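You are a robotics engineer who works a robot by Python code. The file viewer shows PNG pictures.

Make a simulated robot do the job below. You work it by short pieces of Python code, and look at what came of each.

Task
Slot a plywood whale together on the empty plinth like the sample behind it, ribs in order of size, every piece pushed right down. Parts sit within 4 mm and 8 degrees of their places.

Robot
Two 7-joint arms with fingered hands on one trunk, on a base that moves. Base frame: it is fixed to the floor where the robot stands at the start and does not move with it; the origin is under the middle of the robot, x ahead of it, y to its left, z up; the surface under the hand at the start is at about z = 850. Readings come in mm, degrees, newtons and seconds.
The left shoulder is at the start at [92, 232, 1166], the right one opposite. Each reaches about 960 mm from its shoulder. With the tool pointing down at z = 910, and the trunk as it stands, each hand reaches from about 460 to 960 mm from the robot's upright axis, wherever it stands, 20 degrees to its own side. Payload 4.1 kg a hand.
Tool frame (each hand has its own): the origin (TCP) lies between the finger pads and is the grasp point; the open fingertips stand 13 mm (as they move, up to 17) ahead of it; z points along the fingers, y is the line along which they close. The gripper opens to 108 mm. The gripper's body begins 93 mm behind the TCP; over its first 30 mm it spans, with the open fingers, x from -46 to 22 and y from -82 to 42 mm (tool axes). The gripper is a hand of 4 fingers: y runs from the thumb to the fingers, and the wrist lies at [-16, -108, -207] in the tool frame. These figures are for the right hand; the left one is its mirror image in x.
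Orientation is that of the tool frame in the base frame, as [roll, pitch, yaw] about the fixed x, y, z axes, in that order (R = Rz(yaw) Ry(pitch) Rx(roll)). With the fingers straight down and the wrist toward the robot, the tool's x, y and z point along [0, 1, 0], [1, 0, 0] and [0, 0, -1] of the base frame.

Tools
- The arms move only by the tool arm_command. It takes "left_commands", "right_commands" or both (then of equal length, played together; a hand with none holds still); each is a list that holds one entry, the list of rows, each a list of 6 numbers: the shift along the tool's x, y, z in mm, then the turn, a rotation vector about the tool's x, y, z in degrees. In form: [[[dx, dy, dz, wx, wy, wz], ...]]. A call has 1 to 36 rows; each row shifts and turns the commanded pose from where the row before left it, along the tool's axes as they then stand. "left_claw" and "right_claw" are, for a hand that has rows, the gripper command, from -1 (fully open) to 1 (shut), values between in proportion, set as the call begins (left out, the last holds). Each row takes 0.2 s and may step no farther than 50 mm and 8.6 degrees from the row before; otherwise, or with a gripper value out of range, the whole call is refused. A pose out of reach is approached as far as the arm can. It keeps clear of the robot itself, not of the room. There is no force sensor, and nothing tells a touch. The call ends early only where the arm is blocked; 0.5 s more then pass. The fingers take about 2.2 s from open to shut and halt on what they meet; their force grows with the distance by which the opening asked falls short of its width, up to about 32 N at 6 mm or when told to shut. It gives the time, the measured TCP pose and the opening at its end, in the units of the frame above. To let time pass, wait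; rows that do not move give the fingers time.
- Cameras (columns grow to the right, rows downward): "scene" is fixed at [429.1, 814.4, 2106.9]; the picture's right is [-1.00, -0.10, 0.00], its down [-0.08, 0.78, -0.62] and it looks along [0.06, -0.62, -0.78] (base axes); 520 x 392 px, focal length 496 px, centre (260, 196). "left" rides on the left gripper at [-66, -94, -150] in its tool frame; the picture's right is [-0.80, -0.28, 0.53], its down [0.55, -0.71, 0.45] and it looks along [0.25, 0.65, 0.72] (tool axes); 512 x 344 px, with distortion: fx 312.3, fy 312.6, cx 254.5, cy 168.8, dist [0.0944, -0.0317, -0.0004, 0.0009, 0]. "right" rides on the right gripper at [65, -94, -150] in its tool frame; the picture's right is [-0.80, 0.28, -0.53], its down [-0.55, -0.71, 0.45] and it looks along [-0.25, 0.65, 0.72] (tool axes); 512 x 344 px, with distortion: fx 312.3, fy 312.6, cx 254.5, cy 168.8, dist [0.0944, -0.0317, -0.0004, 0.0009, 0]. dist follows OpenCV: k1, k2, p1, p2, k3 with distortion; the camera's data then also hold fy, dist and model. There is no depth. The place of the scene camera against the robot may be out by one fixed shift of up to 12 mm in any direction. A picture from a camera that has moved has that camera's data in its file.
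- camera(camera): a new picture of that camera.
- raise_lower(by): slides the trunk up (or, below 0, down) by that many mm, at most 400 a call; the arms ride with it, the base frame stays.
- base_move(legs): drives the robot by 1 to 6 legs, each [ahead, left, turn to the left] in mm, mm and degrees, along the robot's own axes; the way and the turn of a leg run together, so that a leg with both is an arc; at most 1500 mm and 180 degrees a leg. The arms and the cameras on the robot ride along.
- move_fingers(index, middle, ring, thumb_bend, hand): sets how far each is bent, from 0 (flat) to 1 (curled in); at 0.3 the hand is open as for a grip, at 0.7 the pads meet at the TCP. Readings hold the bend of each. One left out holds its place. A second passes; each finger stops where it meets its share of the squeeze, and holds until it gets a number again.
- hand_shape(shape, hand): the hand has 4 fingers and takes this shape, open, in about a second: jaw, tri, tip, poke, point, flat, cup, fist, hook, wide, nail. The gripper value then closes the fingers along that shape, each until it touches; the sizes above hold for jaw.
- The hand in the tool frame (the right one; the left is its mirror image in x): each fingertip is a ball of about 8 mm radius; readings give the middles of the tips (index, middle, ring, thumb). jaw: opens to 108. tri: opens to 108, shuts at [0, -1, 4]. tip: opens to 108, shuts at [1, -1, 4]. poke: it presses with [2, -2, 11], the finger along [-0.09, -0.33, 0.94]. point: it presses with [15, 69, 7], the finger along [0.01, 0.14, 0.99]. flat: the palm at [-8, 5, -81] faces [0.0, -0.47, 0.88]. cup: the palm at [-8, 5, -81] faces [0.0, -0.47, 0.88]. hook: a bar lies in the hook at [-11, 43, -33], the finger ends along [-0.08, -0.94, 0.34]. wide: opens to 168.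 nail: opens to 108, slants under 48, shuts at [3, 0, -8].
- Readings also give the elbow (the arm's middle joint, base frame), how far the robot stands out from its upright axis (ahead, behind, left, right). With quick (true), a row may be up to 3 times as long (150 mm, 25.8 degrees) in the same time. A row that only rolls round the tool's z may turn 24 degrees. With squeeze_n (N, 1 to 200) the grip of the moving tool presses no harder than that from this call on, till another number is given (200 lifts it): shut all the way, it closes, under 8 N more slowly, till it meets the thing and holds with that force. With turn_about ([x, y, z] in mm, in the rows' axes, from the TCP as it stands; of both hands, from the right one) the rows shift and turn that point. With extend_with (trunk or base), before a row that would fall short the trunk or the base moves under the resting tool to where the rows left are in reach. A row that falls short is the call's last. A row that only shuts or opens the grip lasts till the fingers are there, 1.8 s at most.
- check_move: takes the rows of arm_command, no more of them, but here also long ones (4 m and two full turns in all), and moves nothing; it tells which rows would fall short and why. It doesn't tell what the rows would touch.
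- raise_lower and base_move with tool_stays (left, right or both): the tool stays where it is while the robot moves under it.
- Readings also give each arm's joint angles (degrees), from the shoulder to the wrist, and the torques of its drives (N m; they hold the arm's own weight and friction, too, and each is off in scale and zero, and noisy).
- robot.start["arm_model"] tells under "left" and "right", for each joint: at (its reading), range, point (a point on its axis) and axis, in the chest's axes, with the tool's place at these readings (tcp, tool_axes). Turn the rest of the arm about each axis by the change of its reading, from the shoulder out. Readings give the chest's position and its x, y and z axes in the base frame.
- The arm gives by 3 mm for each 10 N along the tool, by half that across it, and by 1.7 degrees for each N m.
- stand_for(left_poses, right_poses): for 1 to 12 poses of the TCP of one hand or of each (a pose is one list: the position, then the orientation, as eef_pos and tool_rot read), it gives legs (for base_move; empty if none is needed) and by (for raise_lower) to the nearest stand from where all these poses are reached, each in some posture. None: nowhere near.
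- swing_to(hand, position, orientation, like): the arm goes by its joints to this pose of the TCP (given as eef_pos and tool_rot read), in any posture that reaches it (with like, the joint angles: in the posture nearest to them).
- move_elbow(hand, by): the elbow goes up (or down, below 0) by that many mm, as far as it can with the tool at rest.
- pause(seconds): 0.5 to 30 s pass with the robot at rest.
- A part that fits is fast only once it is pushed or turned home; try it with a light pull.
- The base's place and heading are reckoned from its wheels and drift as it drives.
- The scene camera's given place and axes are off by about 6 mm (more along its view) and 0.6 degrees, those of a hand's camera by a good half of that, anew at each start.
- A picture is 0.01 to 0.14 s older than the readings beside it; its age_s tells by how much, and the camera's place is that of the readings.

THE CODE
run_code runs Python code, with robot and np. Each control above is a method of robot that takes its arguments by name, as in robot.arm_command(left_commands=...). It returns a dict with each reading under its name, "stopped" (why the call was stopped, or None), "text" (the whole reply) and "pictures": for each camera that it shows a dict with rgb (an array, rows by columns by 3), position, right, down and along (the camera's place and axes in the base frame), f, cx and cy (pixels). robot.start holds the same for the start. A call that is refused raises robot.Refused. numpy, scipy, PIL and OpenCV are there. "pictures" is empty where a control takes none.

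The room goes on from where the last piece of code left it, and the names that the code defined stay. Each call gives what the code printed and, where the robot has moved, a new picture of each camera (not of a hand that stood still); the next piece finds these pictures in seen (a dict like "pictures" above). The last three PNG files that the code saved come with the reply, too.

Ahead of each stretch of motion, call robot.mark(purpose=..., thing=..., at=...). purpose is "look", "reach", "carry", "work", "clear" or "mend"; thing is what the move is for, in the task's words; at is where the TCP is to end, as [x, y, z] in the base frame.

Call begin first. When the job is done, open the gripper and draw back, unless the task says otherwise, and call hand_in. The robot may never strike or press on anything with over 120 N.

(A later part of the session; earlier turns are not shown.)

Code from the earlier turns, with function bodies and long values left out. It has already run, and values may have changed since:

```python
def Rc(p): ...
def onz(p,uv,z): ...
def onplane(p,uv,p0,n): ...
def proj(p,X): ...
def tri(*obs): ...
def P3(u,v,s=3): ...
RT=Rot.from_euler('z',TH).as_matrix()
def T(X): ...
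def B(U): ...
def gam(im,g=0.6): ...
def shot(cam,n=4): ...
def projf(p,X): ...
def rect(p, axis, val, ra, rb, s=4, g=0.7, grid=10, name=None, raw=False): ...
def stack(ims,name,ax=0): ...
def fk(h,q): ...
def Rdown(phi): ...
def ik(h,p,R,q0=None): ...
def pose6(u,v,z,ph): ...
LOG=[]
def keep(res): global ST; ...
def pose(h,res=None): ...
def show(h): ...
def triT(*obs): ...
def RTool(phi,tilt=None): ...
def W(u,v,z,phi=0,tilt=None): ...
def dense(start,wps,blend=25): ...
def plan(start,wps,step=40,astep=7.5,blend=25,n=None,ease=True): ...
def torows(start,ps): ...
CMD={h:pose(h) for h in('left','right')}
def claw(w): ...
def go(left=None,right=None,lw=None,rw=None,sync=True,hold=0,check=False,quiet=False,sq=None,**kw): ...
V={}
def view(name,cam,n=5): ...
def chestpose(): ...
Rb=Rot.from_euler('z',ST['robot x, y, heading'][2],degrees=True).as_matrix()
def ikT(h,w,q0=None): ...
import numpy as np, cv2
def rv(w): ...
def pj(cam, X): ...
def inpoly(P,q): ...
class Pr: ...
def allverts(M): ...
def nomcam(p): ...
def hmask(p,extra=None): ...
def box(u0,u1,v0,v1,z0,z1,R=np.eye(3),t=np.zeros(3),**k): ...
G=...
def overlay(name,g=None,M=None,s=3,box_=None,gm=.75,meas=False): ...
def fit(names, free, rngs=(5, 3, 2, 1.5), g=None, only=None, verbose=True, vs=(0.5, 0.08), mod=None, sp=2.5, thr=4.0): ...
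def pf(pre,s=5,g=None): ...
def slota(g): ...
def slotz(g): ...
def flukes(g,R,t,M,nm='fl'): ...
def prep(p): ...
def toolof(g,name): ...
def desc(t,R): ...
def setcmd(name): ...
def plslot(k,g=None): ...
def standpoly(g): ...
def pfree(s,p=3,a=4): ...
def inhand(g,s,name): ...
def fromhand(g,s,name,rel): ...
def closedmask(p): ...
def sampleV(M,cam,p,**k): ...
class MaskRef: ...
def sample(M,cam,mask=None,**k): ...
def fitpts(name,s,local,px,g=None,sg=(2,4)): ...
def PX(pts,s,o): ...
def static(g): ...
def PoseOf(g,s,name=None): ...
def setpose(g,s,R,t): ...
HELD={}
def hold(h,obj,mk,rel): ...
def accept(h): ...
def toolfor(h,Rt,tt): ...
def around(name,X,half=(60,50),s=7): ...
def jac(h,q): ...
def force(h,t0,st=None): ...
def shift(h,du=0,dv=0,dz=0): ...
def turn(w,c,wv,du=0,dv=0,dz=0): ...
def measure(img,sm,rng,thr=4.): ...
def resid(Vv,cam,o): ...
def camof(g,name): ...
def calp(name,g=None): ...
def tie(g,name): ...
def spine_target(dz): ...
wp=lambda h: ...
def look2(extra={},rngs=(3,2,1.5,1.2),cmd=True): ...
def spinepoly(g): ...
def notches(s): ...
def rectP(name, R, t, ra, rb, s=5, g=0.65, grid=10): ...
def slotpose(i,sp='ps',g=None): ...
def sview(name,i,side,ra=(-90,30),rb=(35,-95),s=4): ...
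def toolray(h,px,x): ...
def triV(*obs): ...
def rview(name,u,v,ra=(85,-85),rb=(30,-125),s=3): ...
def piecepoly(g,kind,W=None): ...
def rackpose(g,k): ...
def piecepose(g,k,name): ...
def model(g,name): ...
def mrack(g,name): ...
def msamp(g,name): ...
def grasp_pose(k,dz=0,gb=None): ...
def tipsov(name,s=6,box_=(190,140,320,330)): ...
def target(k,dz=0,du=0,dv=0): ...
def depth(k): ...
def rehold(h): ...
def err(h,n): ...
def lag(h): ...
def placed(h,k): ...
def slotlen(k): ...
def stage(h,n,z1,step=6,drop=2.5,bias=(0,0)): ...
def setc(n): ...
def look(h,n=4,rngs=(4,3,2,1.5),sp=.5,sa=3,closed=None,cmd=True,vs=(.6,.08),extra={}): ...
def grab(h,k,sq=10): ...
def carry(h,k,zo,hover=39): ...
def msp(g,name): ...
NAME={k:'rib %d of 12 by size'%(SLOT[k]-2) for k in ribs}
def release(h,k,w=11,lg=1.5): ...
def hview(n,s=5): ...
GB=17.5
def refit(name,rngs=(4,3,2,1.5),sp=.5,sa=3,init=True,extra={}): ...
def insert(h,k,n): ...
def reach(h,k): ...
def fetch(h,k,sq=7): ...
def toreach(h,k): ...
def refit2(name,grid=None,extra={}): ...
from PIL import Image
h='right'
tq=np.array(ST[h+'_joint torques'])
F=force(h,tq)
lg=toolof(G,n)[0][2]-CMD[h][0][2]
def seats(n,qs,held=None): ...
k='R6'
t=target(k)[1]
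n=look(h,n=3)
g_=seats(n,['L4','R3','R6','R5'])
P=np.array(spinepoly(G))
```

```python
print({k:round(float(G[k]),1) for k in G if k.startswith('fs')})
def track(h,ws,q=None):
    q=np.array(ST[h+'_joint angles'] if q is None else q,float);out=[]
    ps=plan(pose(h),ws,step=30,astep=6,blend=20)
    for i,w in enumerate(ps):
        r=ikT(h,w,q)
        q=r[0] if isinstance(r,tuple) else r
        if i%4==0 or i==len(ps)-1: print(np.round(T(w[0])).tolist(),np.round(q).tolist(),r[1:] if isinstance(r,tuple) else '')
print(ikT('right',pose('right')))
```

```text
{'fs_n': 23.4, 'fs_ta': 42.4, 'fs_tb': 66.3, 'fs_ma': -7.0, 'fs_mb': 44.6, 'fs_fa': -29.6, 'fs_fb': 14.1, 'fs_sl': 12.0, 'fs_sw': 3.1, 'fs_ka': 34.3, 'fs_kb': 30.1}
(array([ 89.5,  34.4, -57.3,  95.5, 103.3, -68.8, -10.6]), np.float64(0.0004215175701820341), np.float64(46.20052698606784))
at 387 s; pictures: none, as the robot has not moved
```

```python
def track(h,ws,q=None,st=None):
    q=np.array(ST[h+'_joint angles'] if q is None else q,float)
    ps=plan(st or pose(h),ws,step=30,astep=6,blend=20)
    for i,w in enumerate(ps):
        q,e,m=ikT(h,w,q)
        if i%5==0 or i==len(ps)-1: print(np.round(T(w[0])).tolist(),np.round(q).tolist(),'err %.1f margin %.0f'%(e,m))
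    return q,ps[-1]
print('right: pick 6, place -90')
q,st=track('right',[W(560,80,1100,60),W(624,-27,1000,6),W(624,-27,883,6)])
q,st=track('right',[W(624,-27,1030,6),W(465,-169,1030,-89),W(465,-169,990,-89)],q,st)
print('right: pick 186, place 90')
q,st=track('right',[W(560,80,1100,130),W(624,-27,1000,186),W(624,-27,883,186)])
q,st=track('right',[W(624,-27,1030,186),W(465,-169,1030,91),W(465,-169,990,91)],q,st)
print('left: pick 6, place -90')
q0=ikT('left',W(460,260,1085,-89))[0]
q,st=track('left',[W(560,130,1100,-50),W(624,-27,1000,6),W(624,-27,883,6)],q0,W(460,260,1085,-89))
q,st=track('left',[W(624,-27,1030,6),W(465,-169,1030,-89),W(465,-169,990,-89)],q,st)
```

```text
right: pick 6, place -90
[468.0, 189.0, 1085.0] [89.0, 36.0, -58.0, 96.0, 103.0, -68.0, -9.0] err 0.0 margin 47
[556.0, 84.0, 1097.0] [91.0, 46.0, -64.0, 93.0, 95.0, -64.0, 7.0] err 0.0 margin 51
[594.0, 23.0, 1047.0] [89.0, 51.0, -74.0, 99.0, 76.0, -60.0, 40.0] err 0.0 margin 45
[624.0, -27.0, 971.0] [83.0, 50.0, -80.0, 97.0, 59.0, -64.0, 68.0] err 0.0 margin 47
[624.0, -27.0, 883.0] [73.0, 46.0, -77.0, 95.0, 49.0, -63.0, 68.0] err 0.0 margin 49
[624.0, -27.0, 896.0] [74.0, 47.0, -78.0, 95.0, 50.0, -63.0, 68.0] err 0.0 margin 49
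[616.0, -34.0, 1028.0] [92.0, 53.0, -83.0, 99.0, 65.0, -67.0, 72.0] err 0.0 margin 45
[566.0, -79.0, 1030.0] [103.0, 56.0, -98.0, 109.0, 68.0, -79.0, 107.0] err 0.0 margin 35
[516.0, -123.0, 1030.0] [113.0, 56.0, -109.0, 114.0, 83.0, -88.0, 134.0] err 0.0 margin 27
[466.0, -168.0, 1020.0] [120.0, 55.0, -119.0, 114.0, 100.0, -90.0, 157.0] err 0.0 margin 15
[465.0, -169.0, 990.0] [117.0, 54.0, -119.0, 115.0, 98.0, -90.0, 160.0] err 0.0 margin 12
right: pick 186, place 90
[466.0, 191.0, 1084.0] [89.0, 34.0, -56.0, 93.0, 105.0, -71.0, -15.0] err 0.0 margin 44
[537.0, 107.0, 1096.0] [96.0, 31.0, -61.0, 59.0, 127.0, -93.0, -65.0] err 0.0 margin 22
[583.0, 42.0, 1065.0] [102.0, 18.0, -77.0, 23.0, 132.0, -115.0, -113.0] err 18.9 margin 0
[616.0, -13.0, 1013.0] [103.0, 16.0, -105.0, 25.0, 141.0, -115.0, -150.0] err 48.9 margin 0
[624.0, -27.0, 892.0] [89.0, 12.0, -78.0, 21.0, 106.0, -115.0, -158.0] err 48.3 margin 0
[624.0, -27.0, 883.0] [88.0, 11.0, -76.0, 21.0, 102.0, -115.0, -158.0] err 48.7 margin 0
[624.0, -27.0, 896.0] [89.0, 12.0, -80.0, 21.0, 107.0, -115.0, -158.0] err 48.1 margin 0
[616.0, -34.0, 1028.0] [105.0, 18.0, -113.0, 26.0, 146.0, -115.0, -155.0] err 49.6 margin 0
[566.0, -79.0, 1030.0] [99.0, 31.0, -87.0, 34.0, 138.0, -115.0, -121.0] err 0.1 margin 0
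[516.0, -123.0, 1030.0] [86.0, 56.0, -67.0, 75.0, 133.0, -94.0, -80.0] err 0.0 margin 21
[466.0, -168.0, 1020.0] [66.0, 70.0, -45.0, 100.0, 120.0, -80.0, -47.0] err 0.0 margin 35
[465.0, -169.0, 990.0] [62.0, 70.0, -44.0, 102.0, 117.0, -78.0, -47.0] err 0.0 margin 37
left: pick 6, place -90
[467.0, 251.0, 1086.0] [77.0, 62.0, -48.0, 105.0, 115.0, -75.0, -25.0] err 0.0 margin 39
[538.0, 159.0, 1097.0] [89.0, 53.0, -64.0, 100.0, 96.0, -63.0, 10.0] err 0.0 margin 44
[583.0, 74.0, 1064.0] [96.0, 40.0, -78.0, 94.0, 74.0, -62.0, 51.0] err 0.0 margin 50
[616.0, -7.0, 1013.0] [101.0, 21.0, -88.0, 76.0, 68.0, -70.0, 82.0] err 0.0 margin 44
[624.0, -27.0, 892.0] [90.0, 11.0, -88.0, 66.0, 56.0, -71.0, 89.0] err 0.0 margin 34
[624.0, -27.0, 883.0] [89.0, 10.0, -88.0, 65.0, 55.0, -71.0, 89.0] err 0.0 margin 33
[624.0, -27.0, 896.0] [90.0, 11.0, -89.0, 66.0, 56.0, -71.0, 89.0] err 0.0 margin 34
[616.0, -34.0, 1028.0] [104.0, 16.0, -89.0, 70.0, 71.0, -71.0, 83.0] err 0.0 margin 39
[566.0, -79.0, 1030.0] [99.0, 19.0, -81.0, 80.0, 69.0, -63.0, 60.0] err 0.0 margin 42
[516.0, -123.0, 1030.0] [97.0, 17.0, -74.0, 80.0, 80.0, -57.0, 29.0] err 0.0 margin 40
[466.0, -168.0, 1020.0] [95.0, 10.0, -66.0, 72.0, 97.0, -60.0, -9.0] err 0.0 margin 33
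[465.0, -169.0, 990.0] [93.0, 9.0, -68.0, 72.0, 96.0, -58.0, -10.0] err 0.0 margin 32
at 387 s; pictures: none, as the robot has not moved
```

```python
wr=[W(440,60,1105,70),W(385,-335,1090,0)]
track('right',wr);go(right=wr,check=True,blend=60)
```

```text
[458.0, 186.0, 1085.0] [89.0, 37.0, -58.0, 98.0, 103.0, -68.0, -8.0] err 0.0 margin 46
[438.0, 46.0, 1104.0] [88.0, 60.0, -59.0, 118.0, 99.0, -63.0, 12.0] err 0.0 margin 26
[418.0, -100.0, 1099.0] [69.0, 77.0, -43.0, 130.0, 90.0, -70.0, 31.0] err 0.0 margin 14
[397.0, -247.0, 1093.0] [42.0, 92.0, -19.0, 133.0, 85.0, -73.0, 41.0] err 0.0 margin 11
[385.0, -335.0, 1090.0] [-17.0, 110.0, 27.0, 127.0, 85.0, -58.0, 48.0] err 0.0 margin 17
every row is in reach
right fingertips at the last pose, as now bent (base frame): [[264.0, -451.0, 1088.0], [244.0, -454.0, 1144.0], [234.0, -470.0, 1152.0], [237.0, -442.0, 1089.0]]
at 387 s; pictures: scene
```

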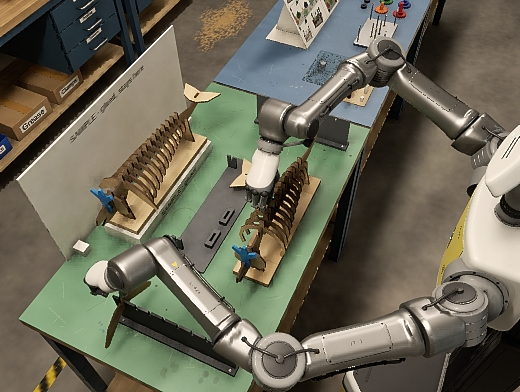

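```python
def campix(h,w,X):
    sx=1 if h=='right' else -1
    R=RT.T@w[1];c=T(w[0])+R@[65*sx,-94,-150];r=R@[-.8,.28*sx,-.53*sx];d=R@[-.55*sx,-.71,.45];a=R@[-.25*sx,.65,.72];x=np.array(X)-c
    return np.round([254+312*(x@r)/(x@a),169+312*(x@d)/(x@a),np.linalg.norm(x)])
for w in [(470,-370,1090,30),(470,-370,1090,45),(470,-380,1080,60),(450,-360,1080,40),(480,-350,1080,45)]:
    q,e,m=ikT('right',W(*w),[50,80,-30,110,90,-70,20]);print(w,campix('right',W(*w),[465,-171,985]),campix('right',W(*w),[531,-213,985]),campix('right',W(*w),[399,-213,985]),np.round(q),round(m))
```

```text
(470, -370, 1090, 30) [ 64.  80. 336.] [152. 103. 343.] [ -4. 138. 298.] [ 51.  92. -32. 103. 103. -67.  -3.] 41
(470, -370, 1090, 45) [121.  77. 353.] [192. 112. 356.] [ 52. 111. 313.] [ 53.  89. -30.  96. 112. -75. -22.] 40
(470, -380, 1080, 60) [173.  71. 369.] [231. 115. 366.] [106.  85. 328.] [ 58.  86. -35.  87. 119. -82. -41.] 33
(450, -360, 1080, 40) [129.  78. 341.] [203. 109. 350.] [ 66. 120. 298.] [ 43.  91. -22. 104. 108. -71. -13.] 40
(480, -350, 1080, 45) [118.  86. 331.] [194. 122. 334.] [ 42. 125. 293.] [ 54.  87. -32.  97. 109. -73. -19.] 42
at 387 s; pictures: none, as the robot has not moved
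```

```python
wr=[W(455,100,1100,82),W(460,-375,1088,45)]
robot.mark(purpose='clear',thing=NAME['R6'],at=wr[-1][0].tolist())
go(right=wr,rw=108,blend=60,quiet=True)
GB0=GB;GB=18.3
n=fetch('left','L7');GB=GB0
print(n,HELD['left']['q'])
overlay(n,s=3,box_=(150,80,512,344)).save('o.png')
```

```text
[-2.2, 9.3, 5.2] [-1.3, -8.8, 3.7] 0.0 396.5
tool-piece [ 1.   1.5 21.5]
l178 inl 0.90/427 grip pt [-0.8, -0.4, 2.0] in-hand yaw -0.1 pitch 1.9 roll -0.0
  slot error u,v,z [-3.46, -0.72, 73.18] yaw 0.1 tu -0.5 tv -1.2
l179 inl 0.90/433 grip pt [-0.1, -2.1, 3.7] in-hand yaw -0.4 pitch 1.4 roll -0.1
  slot error u,v,z [1.24, -0.7, 39.33] yaw -0.8 tu -0.1 tv -0.8
  F [-0.3  0.1  0.4] lag 0.5 0.9 406.9
l179 0.9030023094688222
at 408 s; pictures: scene, right, left, o.png
```

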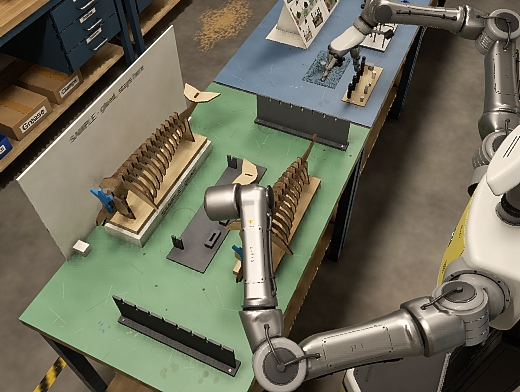

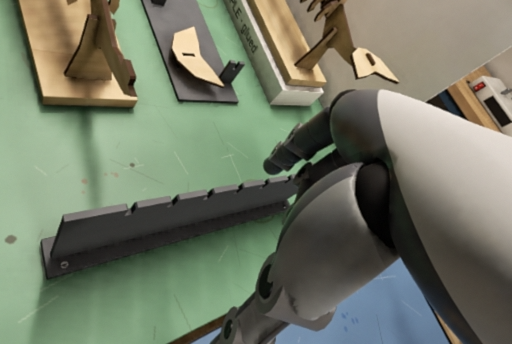

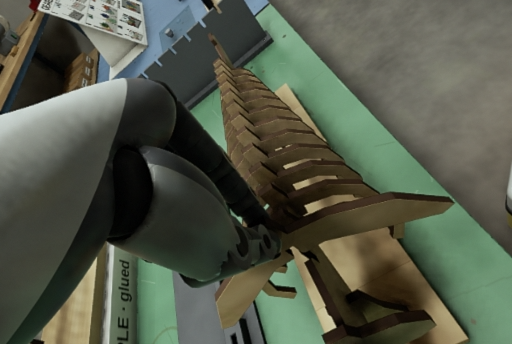

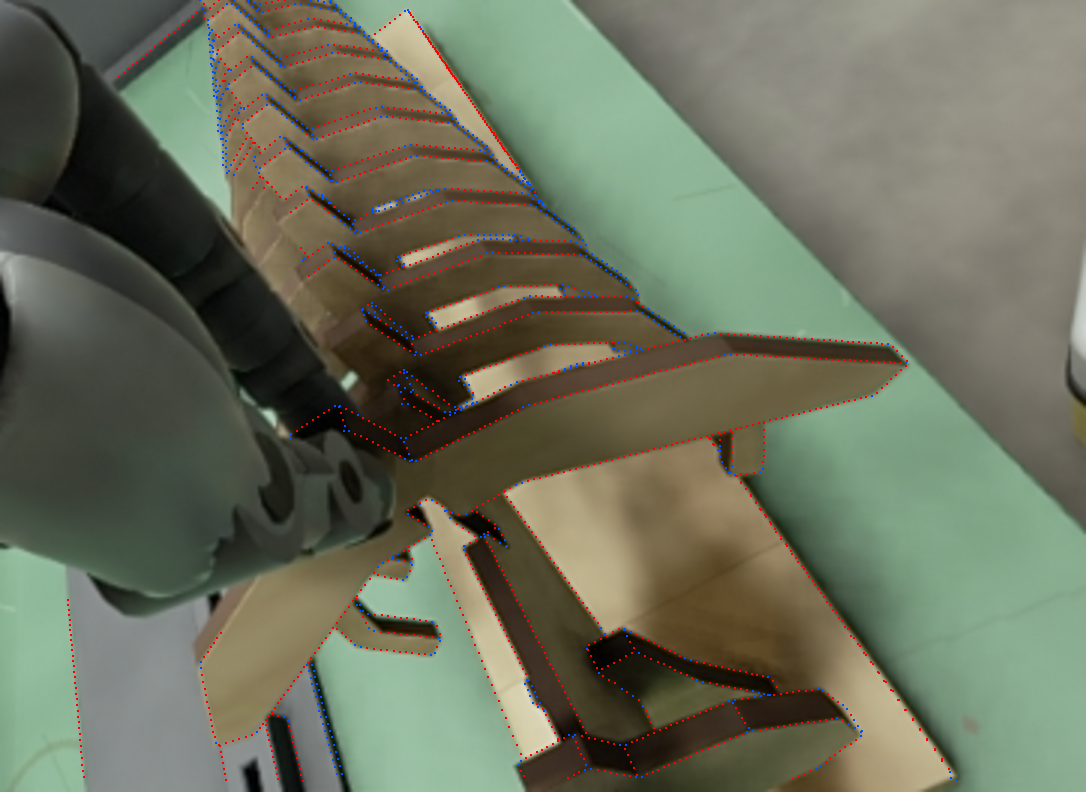

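```python
h='left';k='L7';robot.mark(purpose='work',thing=NAME[k],at=toolfor(h,*target(k))[0].tolist())
n,e,lg,F=stage(h,n,21,drop=2.3)
ok=not(lg>2.5 and F[2]<-3 or HELD[h]['q']<.55 or e[2]>25)
if ok:
    n,e,lg,F=stage(h,n,10,step=3,drop=.5);ok=not(e[2]>13 or HELD[h]['q']<.5)
if ok:
    setc(n);rehold(h);tq=np.array(ST[h+'_joint torques'])
    pit=np.degrees(HELD[h]['rel'][0][1,2]);th=-max(0,7.5-pit);print('extra lean',th)
    ws=[]
    for z,f in((e[2]-1,.15),(4,.9),(-3.2,1)):
        w=toolfor(h,*target(k,z));c=T(w[0])+RT.T@w[1]@[-1.5,0,4.4];ws.append(turn(w,c,[th*f,0,0]))
    go(left=ws,step=3.5,blend=1,quiet=True);F=force(h,tq)
    Rt,tt=target(k,-3.2);p_,R_=CMD[h];Rw=RT.T@R_;HELD[h]['rel']=(Rw.T@Rt,Rw.T@(tt-T(p_)))
    n=look(h,sp=1,sa=4,cmd=False);lg=toolof(G,n)[0][2]-CMD[h][0][2];e,a=err(h,n);print(F,lg,ST['left_fingertips'])
    g_=seats(n,['R6','L4'],'L7')
    overlay(n,g=g_,s=3,box_=(150,80,512,344)).save('o.png')
```

```text
l180 inl 0.87/455 grip pt [-0.0, -2.3, 3.5] in-hand yaw -1.2 pitch 1.5 roll 1.5
  slot error u,v,z [0.02, 0.06, 21.71] yaw -0.7 tu 1.4 tv 0.3
  F [-0.2  0.6  0.4] lag 0.6 1.4 409.4
l181 inl 0.89/413 grip pt [-0.0, -2.0, 3.5] in-hand yaw -1.2 pitch 1.3 roll 0.2
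  slot error u,v,z [-0.44, 0.35, 10.42] yaw -0.2 tu -1.1 tv -0.2
  F [ 0.4 -0.4 -0.5] lag 0.4 1.0 413.1
extra lean -6.182664037754075
l182 inl 0.78/458 grip pt [-0.1, -1.5, 2.4] in-hand yaw -1.0 pitch 6.5 roll 0.9
  slot error u,v,z [0.17, 0.07, -0.56] yaw 0.4 tu 0.6 tv -1.0
[-0.1  0.4 -5.5] 1.5838458034419318 [[-1.8, 8.0, 4.6], [8.3, -3.3, -62.4], [27.1, -4.3, -69.8], [-1.4, -9.3, 4.0]]
  seat R6 [0.2, 0.0, -0.5] yaw,tu,tv [-0.3, 0.2, 1.1]
  seat L4 [-0.2, 0.5, -0.7] yaw,tu,tv [-0.2, 0.3, -0.1]
  held [-0.1  1.2  0.3] [ 1.  -1.2]
  spine dv -0.2
at 418 s; pictures: scene, left, o.png
```

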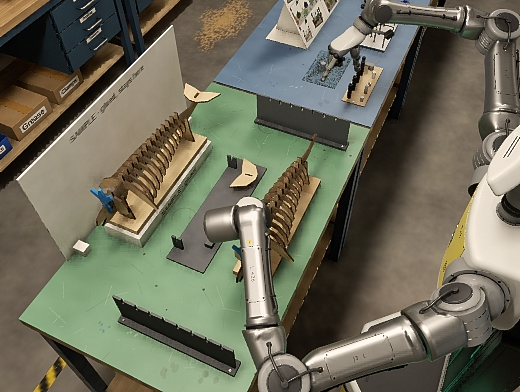

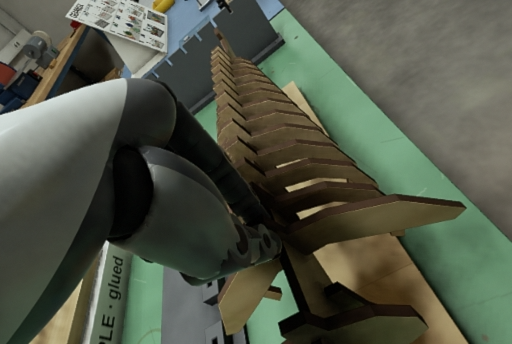

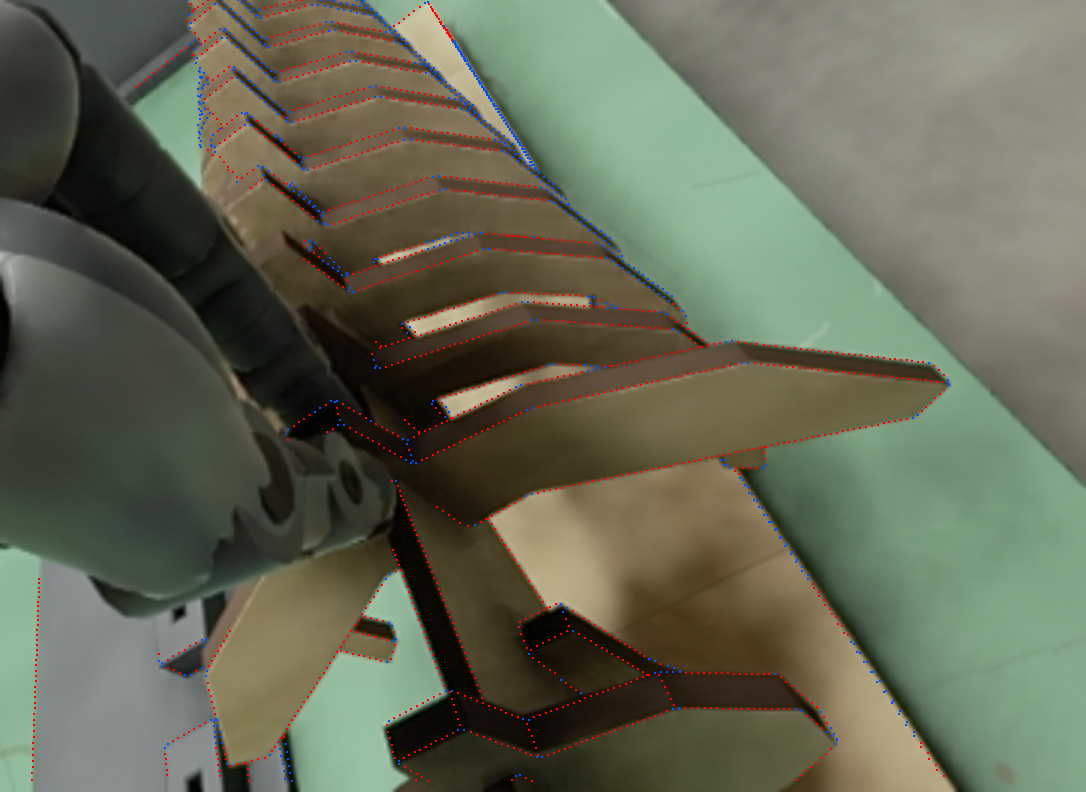

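```python
robot.mark(purpose='clear',thing=NAME[k],at=(CMD[h][0]+[0,0,55]).tolist())
go(left=[shift(h,0,1.0,lg)],lw=9,hold=2,quiet=True);print('released',ST[h+'_grip_width'],ST[h+'_fingertips'][0],ST[h+'_fingertips'][3])
placed(h,k);t=target(k)[1]
go(left=[shift(h,0,1,30),W(t[0],t[1]+14,t[2]+80,-89.3)],lw=18,blend=12,step=25,quiet=True)
n=look(h,n=3);g_=seats(n,['L7','R6','L4','R3','R5'])
overlay(n,g=g_,s=3,box_=(150,80,512,344)).save('o.png')
```

```text
released 6.4 [-0.6, 12.2, 3.6] [-0.3, -11.8, 4.1]
  seat L7 [-0.1, 0.3, -0.4] yaw,tu,tv [-0.1, 0.2, 0.1]
  seat R6 [0.2, 0.0, -0.8] yaw,tu,tv [-0.1, 0.1, 0.1]
  seat L4 [-0.2, 0.5, -0.7] yaw,tu,tv [-0.2, -0.1, -0.3]
  seat R3 [0.1, 0.3, -1.0] yaw,tu,tv [-0.1, 0.1, 0.2]
  seat R5 [-0.2, -0.1, -0.7] yaw,tu,tv [-0.1, -1.0, 0.1]
  spine dv 0.2
at 421 s; pictures: scene, left, o.png
```

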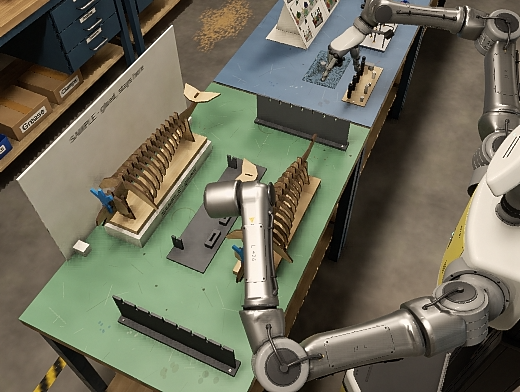

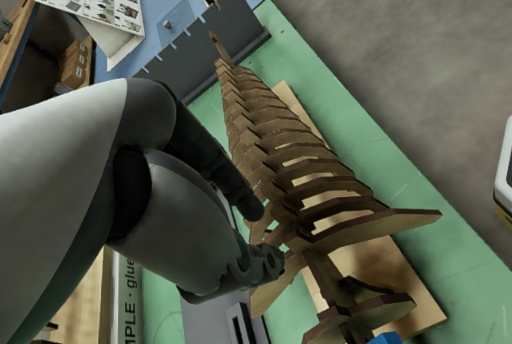

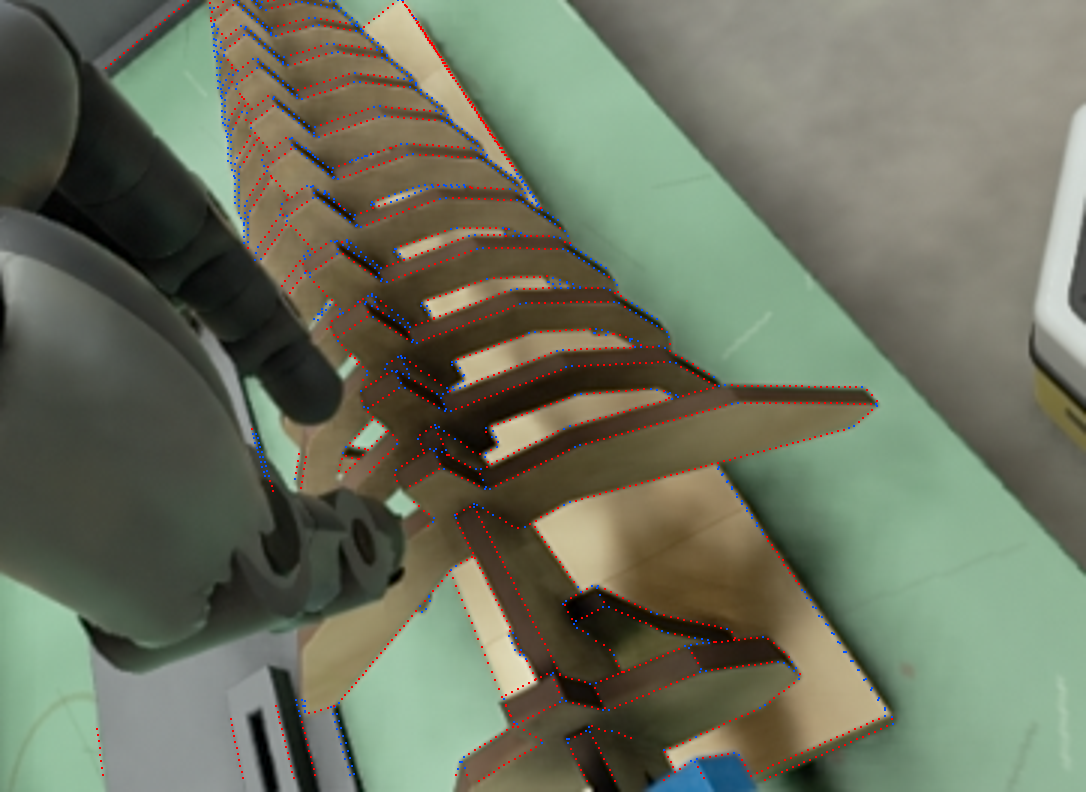

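```python
nr=look('right',n=6,cmd=False)
overlay(nr,s=4,box_=(40,0,420,130)).save('o.png')
im=V[nr]['img'];Image.fromarray(np.clip(255*(im/255.)**.8,0,255).astype(np.uint8)).crop((40,0,420,130)).resize((1520,520),Image.BICUBIC).save('o2.png')
```

```text
at 424 s; pictures: o.png, o2.png
```

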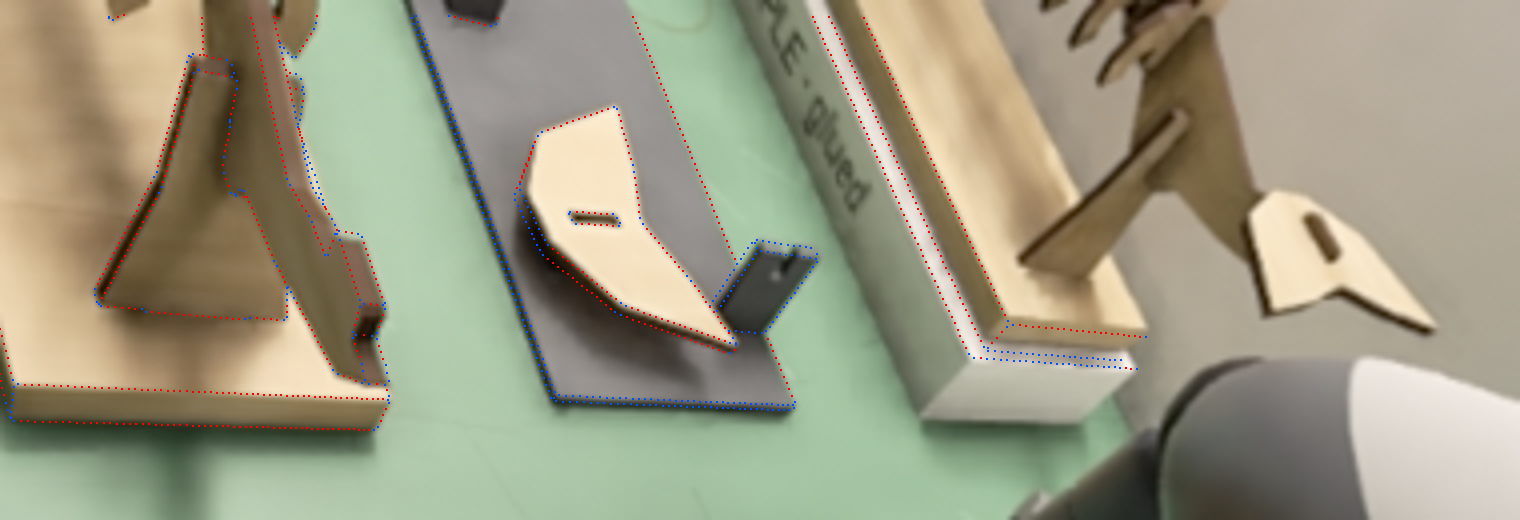

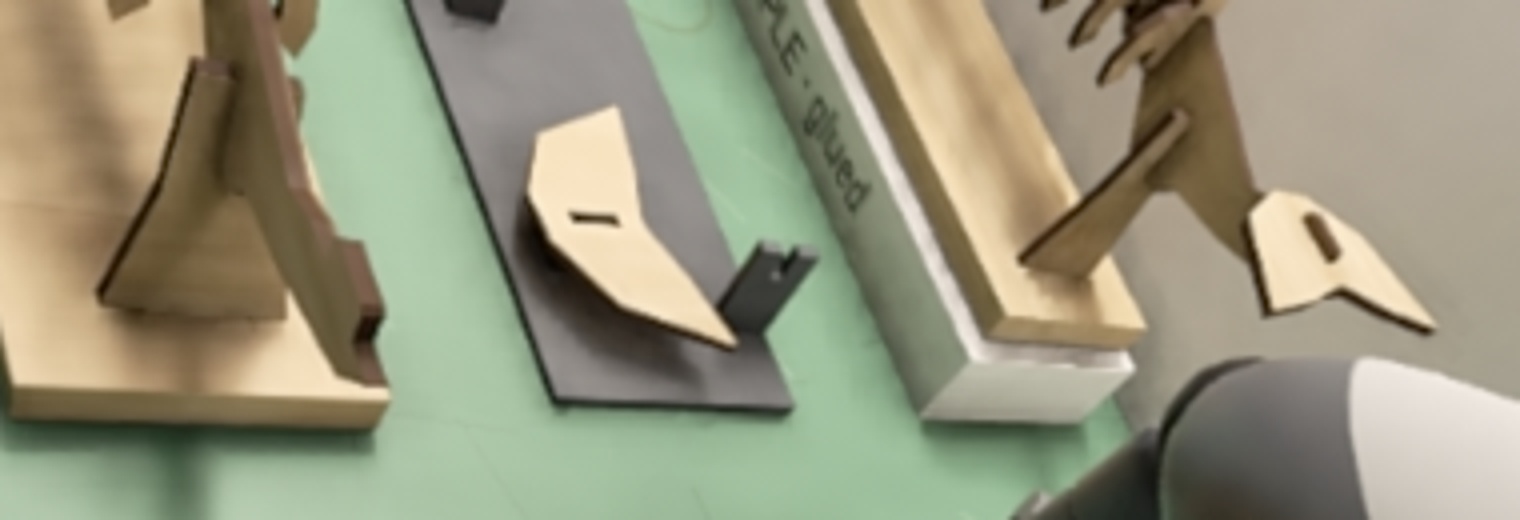

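```python
def armpts(h,q):
    a,b,pts=fk(h,q);return [T(Rb@np.array(p)+np.array(ST['chest position'])) for p in pts]
print(np.round(armpts('left',ST['left_joint angles'])),T(np.array(ST['left_elbow'])) if 'left_elbow' in ST else [k for k in ST])
print(ST['left_joint angles'],ST['chest position'])
```

```text
[[ -66.  266. 1143.]
 [ -46.  336. 1157.]
 [  35.  417. 1154.]
 [ 243.  589. 1160.]
 [ 315.  522. 1210.]
 [ 469.  368. 1296.]
 [ 470.  335. 1252.]] [ 243.4  588.  1156.3]
[70.9, 59.2, -37.4, 106.1, 112.0, -82.8, -24.3] [-89.3, 138.9, 1142.9]
at 424 s; pictures: none, as the robot has not moved
```

```python
wl=[W(560,130,1100,-50),W(622,-27,1000,6),W(623,-27.6,883,6)]
q,st=track('left',wl);P=np.array(armpts('left',q));print(np.round(P))
q2,st2=track('right',[W(560,-200,1090,25),W(622,-27,1000,6),W(623,-27.6,883,6)]);P2=np.array(armpts('right',q2));print(np.round(P2))
go(left=wl,check=True)
print(T(np.array(ST['right_elbow'])))
for L in LOG[::6]:
    try: print(round(L['time']),np.round(T(np.array(L['left_eef_pos']))),np.round(T(np.array(L['left_elbow']))),np.round(L['left_joint angles']))
    except Exception as e: print(e);break
```

```text
[467.0, 249.0, 1086.0] [77.0, 62.0, -48.0, 105.0, 115.0, -75.0, -25.0] err 0.0 margin 39
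[538.0, 158.0, 1097.0] [89.0, 53.0, -64.0, 100.0, 96.0, -63.0, 10.0] err 0.0 margin 44
[582.0, 74.0, 1064.0] [96.0, 40.0, -78.0, 94.0, 74.0, -62.0, 51.0] err 0.0 margin 50
[614.0, -7.0, 1013.0] [101.0, 21.0, -88.0, 77.0, 68.0, -70.0, 83.0] err 0.0 margin 44
[623.0, -28.0, 892.0] [90.0, 11.0, -88.0, 67.0, 56.0, -71.0, 90.0] err 0.0 margin 34
[623.0, -28.0, 883.0] [89.0, 11.0, -88.0, 66.0, 55.0, -71.0, 90.0] err 0.0 margin 34
[[ -66.  266. 1143.]
 [ -45.  334. 1164.]
 [  70.  322. 1157.]
 [ 332.  265. 1135.]
 [ 394.  177. 1109.]
 [ 514.  -23. 1090.]
 [ 547.  -19. 1046.]]
[467.0, -366.0, 1092.0] [52.0, 89.0, -29.0, 98.0, 111.0, -74.0, -19.0] err 0.0 margin 41
[534.0, -247.0, 1090.0] [77.0, 82.0, -60.0, 105.0, 95.0, -62.0, 13.0] err 0.0 margin 39
[587.0, -124.0, 1051.0] [86.0, 66.0, -74.0, 104.0, 74.0, -61.0, 46.0] err 0.0 margin 40
[622.0, -27.0, 969.0] [83.0, 50.0, -80.0, 97.0, 59.0, -64.0, 68.0] err 0.0 margin 47
[623.0, -28.0, 883.0] [73.0, 46.0, -77.0, 95.0, 49.0, -63.0, 69.0] err 0.0 margin 49
[[ -66.  -65. 1144.]
 [ -46. -134. 1158.]
 [  51. -195. 1147.]
 [ 292. -312. 1114.]
 [ 367. -234. 1092.]
 [ 517.  -55. 1090.]
 [ 550.  -52. 1046.]]
every row is in reach
left fingertips at the last pose, as now bent (base frame): [[593.0, -245.0, 878.0], [575.0, -232.0, 933.0], [576.0, -213.0, 942.0], [560.0, -236.0, 878.0]]
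[  48.5 -482.8 1283.7]
2 [ 472.  227. 1237.] [ 264.  532. 1283.] [  96.   56.  -49.  115.   80. -104.   75.]
16 [620. 231. 947.] [ 292.  513. 1115.] [ 73.  46. -66.  98.  49. -77.  70.]
26 [462. 265. 965.] [ 217.  617. 1129.] [ 64.  63. -50. 109. 111. -66. -35.]
33 [462. 266. 941.] [ 215.  616. 1121.] [ 62.  62. -51. 109. 110. -64. -37.]
44 [ 641.  369. 1043.] [ 255.  577. 1188.] [ 78.  60. -64.  94.  64. -72.  54.]
54 [ 640.  369. 1045.] [ 253.  580. 1188.] [ 79.  60. -64.  94.  65. -72.  54.]
58 [ 641.  368. 1045.] [ 253.  580. 1188.] [ 79.  60. -64.  94.  65. -72.  54.]
64 [ 641.  368. 1045.] [ 253.  580. 1188.] [ 79.  60. -64.  94.  65. -72.  54.]
75 [700. 319. 916.] [ 296.  513. 1120.] [ 74.  46. -70.  78.  55. -62.  55.]
86 [460. 293. 986.] [ 212.  620. 1167.] [ 70.  67. -66. 134.  51. -84.  85.]
93 [ 459.  331. 1078.] [ 182.  640. 1220.] [ 77.  75. -58. 132.  68. -84.  76.]
107 [ 467.  -45. 1055.] [ 337.  386. 1180.] [ 87.  29. -59.  97.  91. -63.   1.]
118 [ 610.  546. 1024.] [ 170.  655. 1192.] [ 69.  76. -61.  92.  73. -62.  37.]
130 [ 609.  547. 1024.] [ 170.  655. 1192.] [ 69.  76. -61.  92.  73. -62.  37.]
141 [ 611.  545. 1024.] [ 170.  656. 1194.] [ 69.  76. -61.  92.  73. -62.  37.]
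153 [ 611.  547. 1025.] [ 168.  657. 1195.] [ 69.  76. -61.  92.  73. -62.  37.]
165 [ 609.  545. 1024.] [ 168.  655. 1194.] [ 69.  76. -61.  92.  73. -61.  37.]
176 [ 611.  546. 1024.] [ 168.  654. 1191.] [ 69.  76. -61.  92.  73. -61.  37.]
191 [ 463.    0. 1044.] [ 330.  430. 1165.] [ 84.  35. -57. 100.  97. -64.  -7.]
202 [412. 544. 993.] [  -7.  706. 1253.] [ 52. 106. -59. 131.  66. -49.  57.]
215 [ 464.   26. 1025.] [ 327.  444. 1156.] [ 82.  37. -57. 102.  96. -66.  -8.]
225 [ 536.  544. 1022.] [ 104.  689. 1201.] [ 62.  86. -56. 108.  72. -61.  44.]
236 [ 535.  545. 1023.] [ 106.  687. 1201.] [ 64.  87. -58. 108.  73. -61.  44.]
248 [ 462.   69. 1102.] [ 316.  475. 1188.] [ 84.  42. -49. 102. 104. -72. -11.]
256 [ 464.   93. 1087.] [ 309.  485. 1185.] [ 83.  44. -50. 103. 104. -74. -12.]
270 [ 656.  546. 1021.] [ 210.  625. 1176.] [ 72.  68. -60.  80.  73. -63.  31.]
282 [ 656.  545. 1023.] [ 207.  620. 1176.] [ 72.  68. -60.  80.  73. -63.  31.]
294 [ 461.  123. 1051.] [ 293.  518. 1156.] [ 77.  48. -50. 108. 101. -71. -12.]
305 [454. 545. 994.] [  30.  709. 1221.] [ 49.  98. -52. 124.  68. -55.  52.]
318 [ 465.  143. 1043.] [ 279.  542. 1129.] [ 71.  50. -44. 108. 103. -70. -16.]
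328 [ 574.  546. 1021.] [ 143.  672. 1171.] [ 61.  79. -50. 100.  71. -66.  39.]
340 [ 575.  546. 1022.] [ 140.  672. 1174.] [ 62.  79. -52. 100.  72. -65.  39.]
350 [ 574.  545. 1014.] [ 137.  672. 1172.] [ 61.  79. -52. 100.  71. -65.  40.]
362 [ 463.  192. 1028.] [ 258.  571. 1119.] [ 66.  54. -42. 111. 103. -72. -18.]
376 [ 696.  547. 1025.] [ 248.  589. 1161.] [ 73.  60. -53.  66.  70. -67.  23.]
385 [ 694.  548. 1025.] [ 248.  584. 1157.] [ 73.  60. -53.  66.  70. -67.  23.]
398 [ 695.  547. 1015.] [ 247.  588. 1155.] [ 71.  59. -52.  67.  69. -66.  23.]
419 [ 465.  244. 1023.] [ 231.  599. 1107.] [ 61.  58. -36. 108. 109. -74. -28.]
at 426 s; pictures: scene
```

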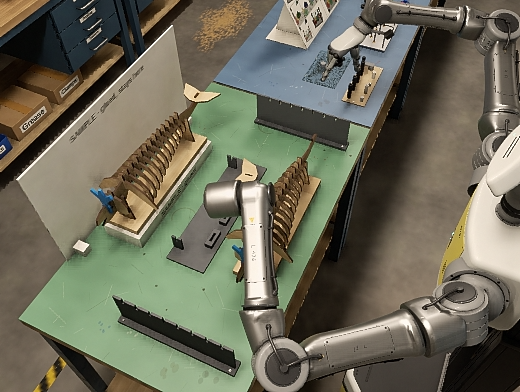

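```python
ws=[W(560,-200,1090,25),W(622,-27,1000,6),W(623,-27.6,883,6),W(623,-27,1030,6),W(545,-100,1035,-42),W(465,-169,1030,-89.3),W(465,-169,988,-89.3),W(465,-169,988,-93)]
r=robot.check_move(right_commands=[torows(pose('right'),ws)]);print(r['text']);print([k for k in r])
q=q2
for w in plan(ws[2],ws[3:-1],step=30,astep=6): q,e,m=ikT('right',w,q)
print(np.round(q),np.round(armpts('right',q)))
ws2=ws[:-1]+[W(465,-169,988,-105)]
print(robot.check_move(right_commands=[torows(pose('right'),ws2)])['text'])
ws2=ws[:-1]+[W(465,-169,988,-120)]
print(robot.check_move(right_commands=[torows(pose('right'),ws2)])['text'])
```

```text
every row is in reach
right fingertips at the last pose, as now bent (base frame): [[360.0, -373.0, 982.0], [377.0, -309.0, 1036.0], [363.0, -298.0, 1045.0], [401.0, -256.0, 983.0]]
['stopped', 'text', 'every row is in reach', 'right fingertips at the last pose, as now bent (base frame)', 'pictures']
[ 117.   54. -119.  114.   98.  -89.  160.] [[ -66.  -65. 1144.]
 [ -47. -129. 1174.]
 [  35. -182. 1234.]
 [ 249. -286. 1362.]
 [ 313. -212. 1311.]
 [ 447.  -61. 1195.]
 [ 448.  -94. 1151.]]
every row is in reach
right fingertips at the last pose, as now bent (base frame): [[349.0, -366.0, 982.0], [378.0, -307.0, 1036.0], [367.0, -294.0, 1045.0], [413.0, -261.0, 983.0]]
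every row is in reach
right fingertips at the last pose, as now bent (base frame): [[337.0, -356.0, 982.0], [381.0, -306.0, 1036.0], [373.0, -290.0, 1045.0], [427.0, -271.0, 983.0]]
at 430 s; pictures: scene
```

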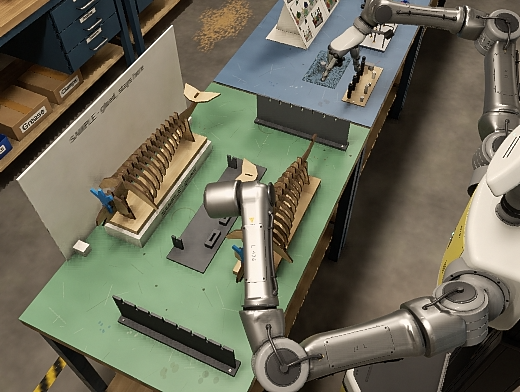

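```python
wl=[W(455,330,1105,-80),W(440,560,1105,-48)]
robot.mark(purpose='clear',thing='flippers',at=wl[-1][0].tolist())
go(left=wl,lw=108,blend=50,quiet=True)
def flg(dz=0):
    R,t=PoseOf(G,'fl');return W(*(t+R@[-2.3,0,0]+[0,0,dz+5]),G['fl_a'])
robot.mark(purpose='reach',thing='flukes',at=flg()[0].tolist())
go(right=[W(570,-190,1088,22),flg(150),flg(42)],rw=68,blend=50,quiet=True)
print(ST['right_fingertips'],ST['right_grip_width'],np.round(armpts('right',ST['right_joint angles'])))
h='right';n=look(h,n=6)
overlay(n,s=2.5).save('o.png')
```

```text
[[0.0, 42.5, 4.1], [-10.0, -4.8, -50.6], [-26.6, -7.5, -58.3], [-4.5, -41.7, 2.7]] 70.2 [[ -66.  -62. 1146.]
 [ -45. -129. 1168.]
 [  52. -187. 1190.]
 [ 294. -300. 1229.]
 [ 368. -227. 1191.]
 [ 517.  -54. 1141.]
 [ 550.  -51. 1097.]]
at 437 s; pictures: scene, right, left, o.png
```

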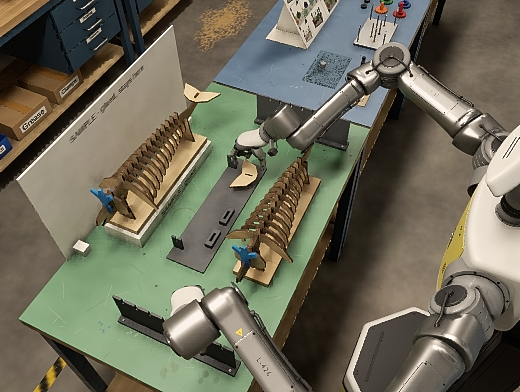

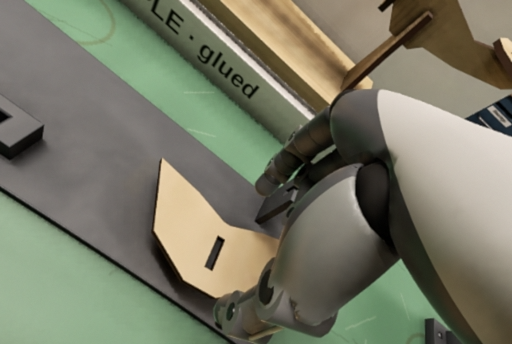

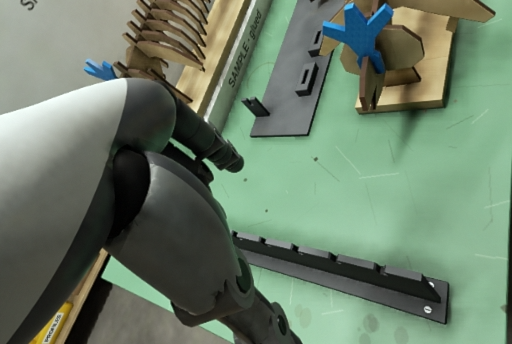

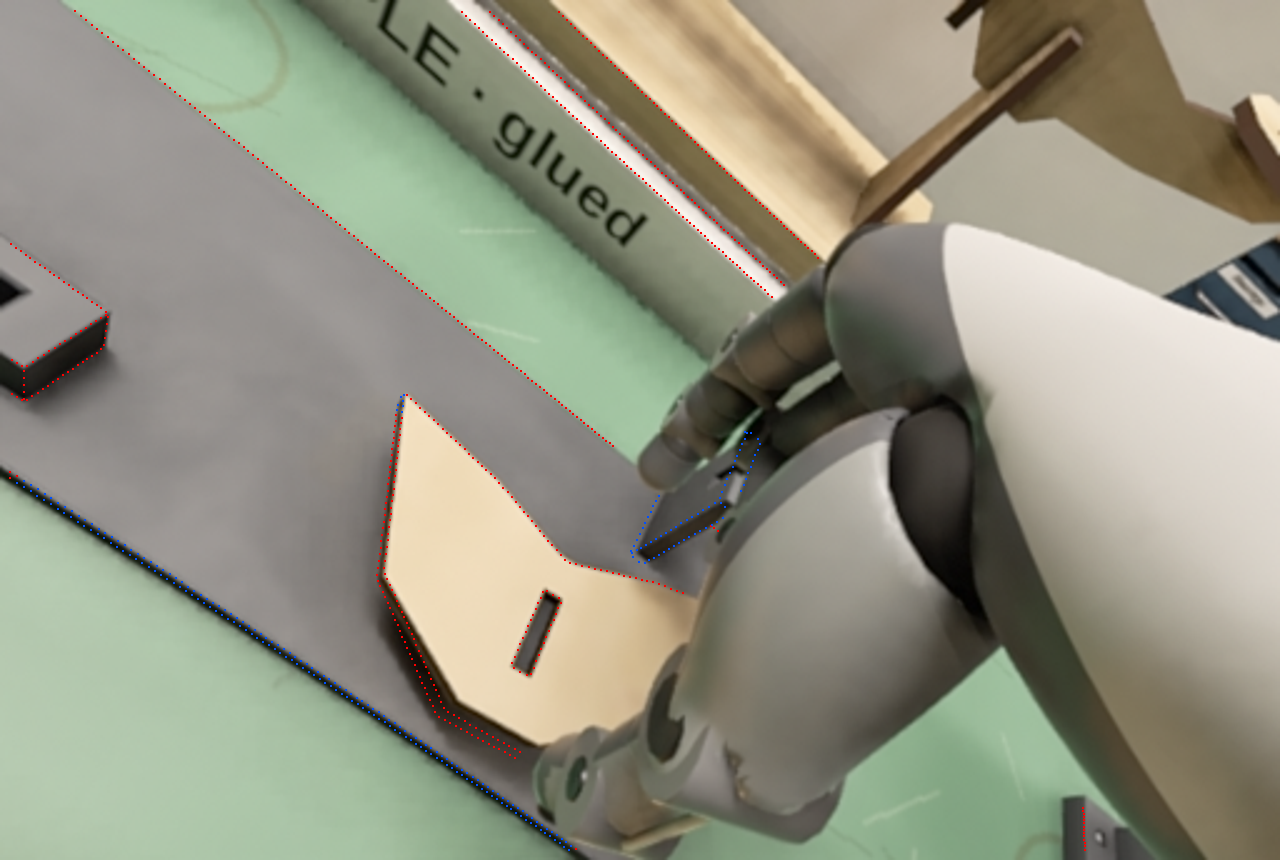

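```python
nf=n
G['fs_fa']=-24.5;G['fs_fb']=12
def flvis(nm):
    try:
        M=model(G,nm);sm=sample(M,camof(G,nm),V[nm]['mask'],sp=2,only=['fl','flslot']);return int(sm['U'].sum())
    except Exception as e: return -1
c=[(nm,flvis(nm)) for nm in V if V[nm]['cam']!='scene' and 'tn' in V[nm]];c=[x for x in c if x[1]>90];print(c)
```

```text
[('r0', 133), ('r30', 116), ('r31', 118), ('r32', 113), ('r33', 114), ('r34', 114), ('r35', 114), ('r36', 114), ('r37', 116), ('r38', 120), ('r39', 99), ('r40', 106), ('r41', 103), ('r42', 107), ('r45', 137), ('r47', 180), ('r49', 148), ('r51', 123), ('r53', 139), ('r55', 144), ('r57', 149), ('r59', 128), ('r79', 143), ('r81', 118), ('r87', 95), ('r89', 102), ('r184', 93), ('r185', 238)]
at 437 s; pictures: none, as the robot has not moved
```

```python
nms=[nf,nr,'r0','r47','r57','r30','r79']
fr={k:3 for k in G if k.startswith('fs_')};fr.update({'fl_u':3,'fl_v':3,'fl_z':3,'fl_a':3})
fit(nms,fr,rngs=(4,3,2,1.5,1.2),vs=None,only=['fl','flslot'],sp=1.2,thr=3)
overlay(nf,s=6,box_=(130,145,310,325)).save('o.png')
c=pj(camof(G,'r47'),PoseOf(G,'fl')[1]);x0=int(np.clip(c[0]-90,0,332));y0=int(np.clip(c[1]-75,0,194))
overlay('r47',s=5,box_=(x0,y0,x0+180,y0+150),gm=.5).save('o2.png')
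```

```text
r185:416/0.15 r184:150/0.15 r0:243/0.28 r47:305/0.08 r57:263/0.13 r30:207/0.16 r79:249/0.22
fs_n=23.01(0.16), fs_ta=42.00(0.18), fs_tb=65.96(0.14), fs_ma=-8.13(0.28), fs_mb=43.90(0.19), fs_fa=-24.46(0.20), fs_fb=14.91(0.37), fs_sl=12.32(0.13), fs_sw=3.28(0.05), fs_ka=34.15(0.29), fs_kb=30.48(0.85), fl_u=626.04(0.14), fl_v=-27.09(0.05), fl_z=878.07(0.09), fl_a=6.04(0.05)
at 437 s; pictures: o.png, o2.png
```

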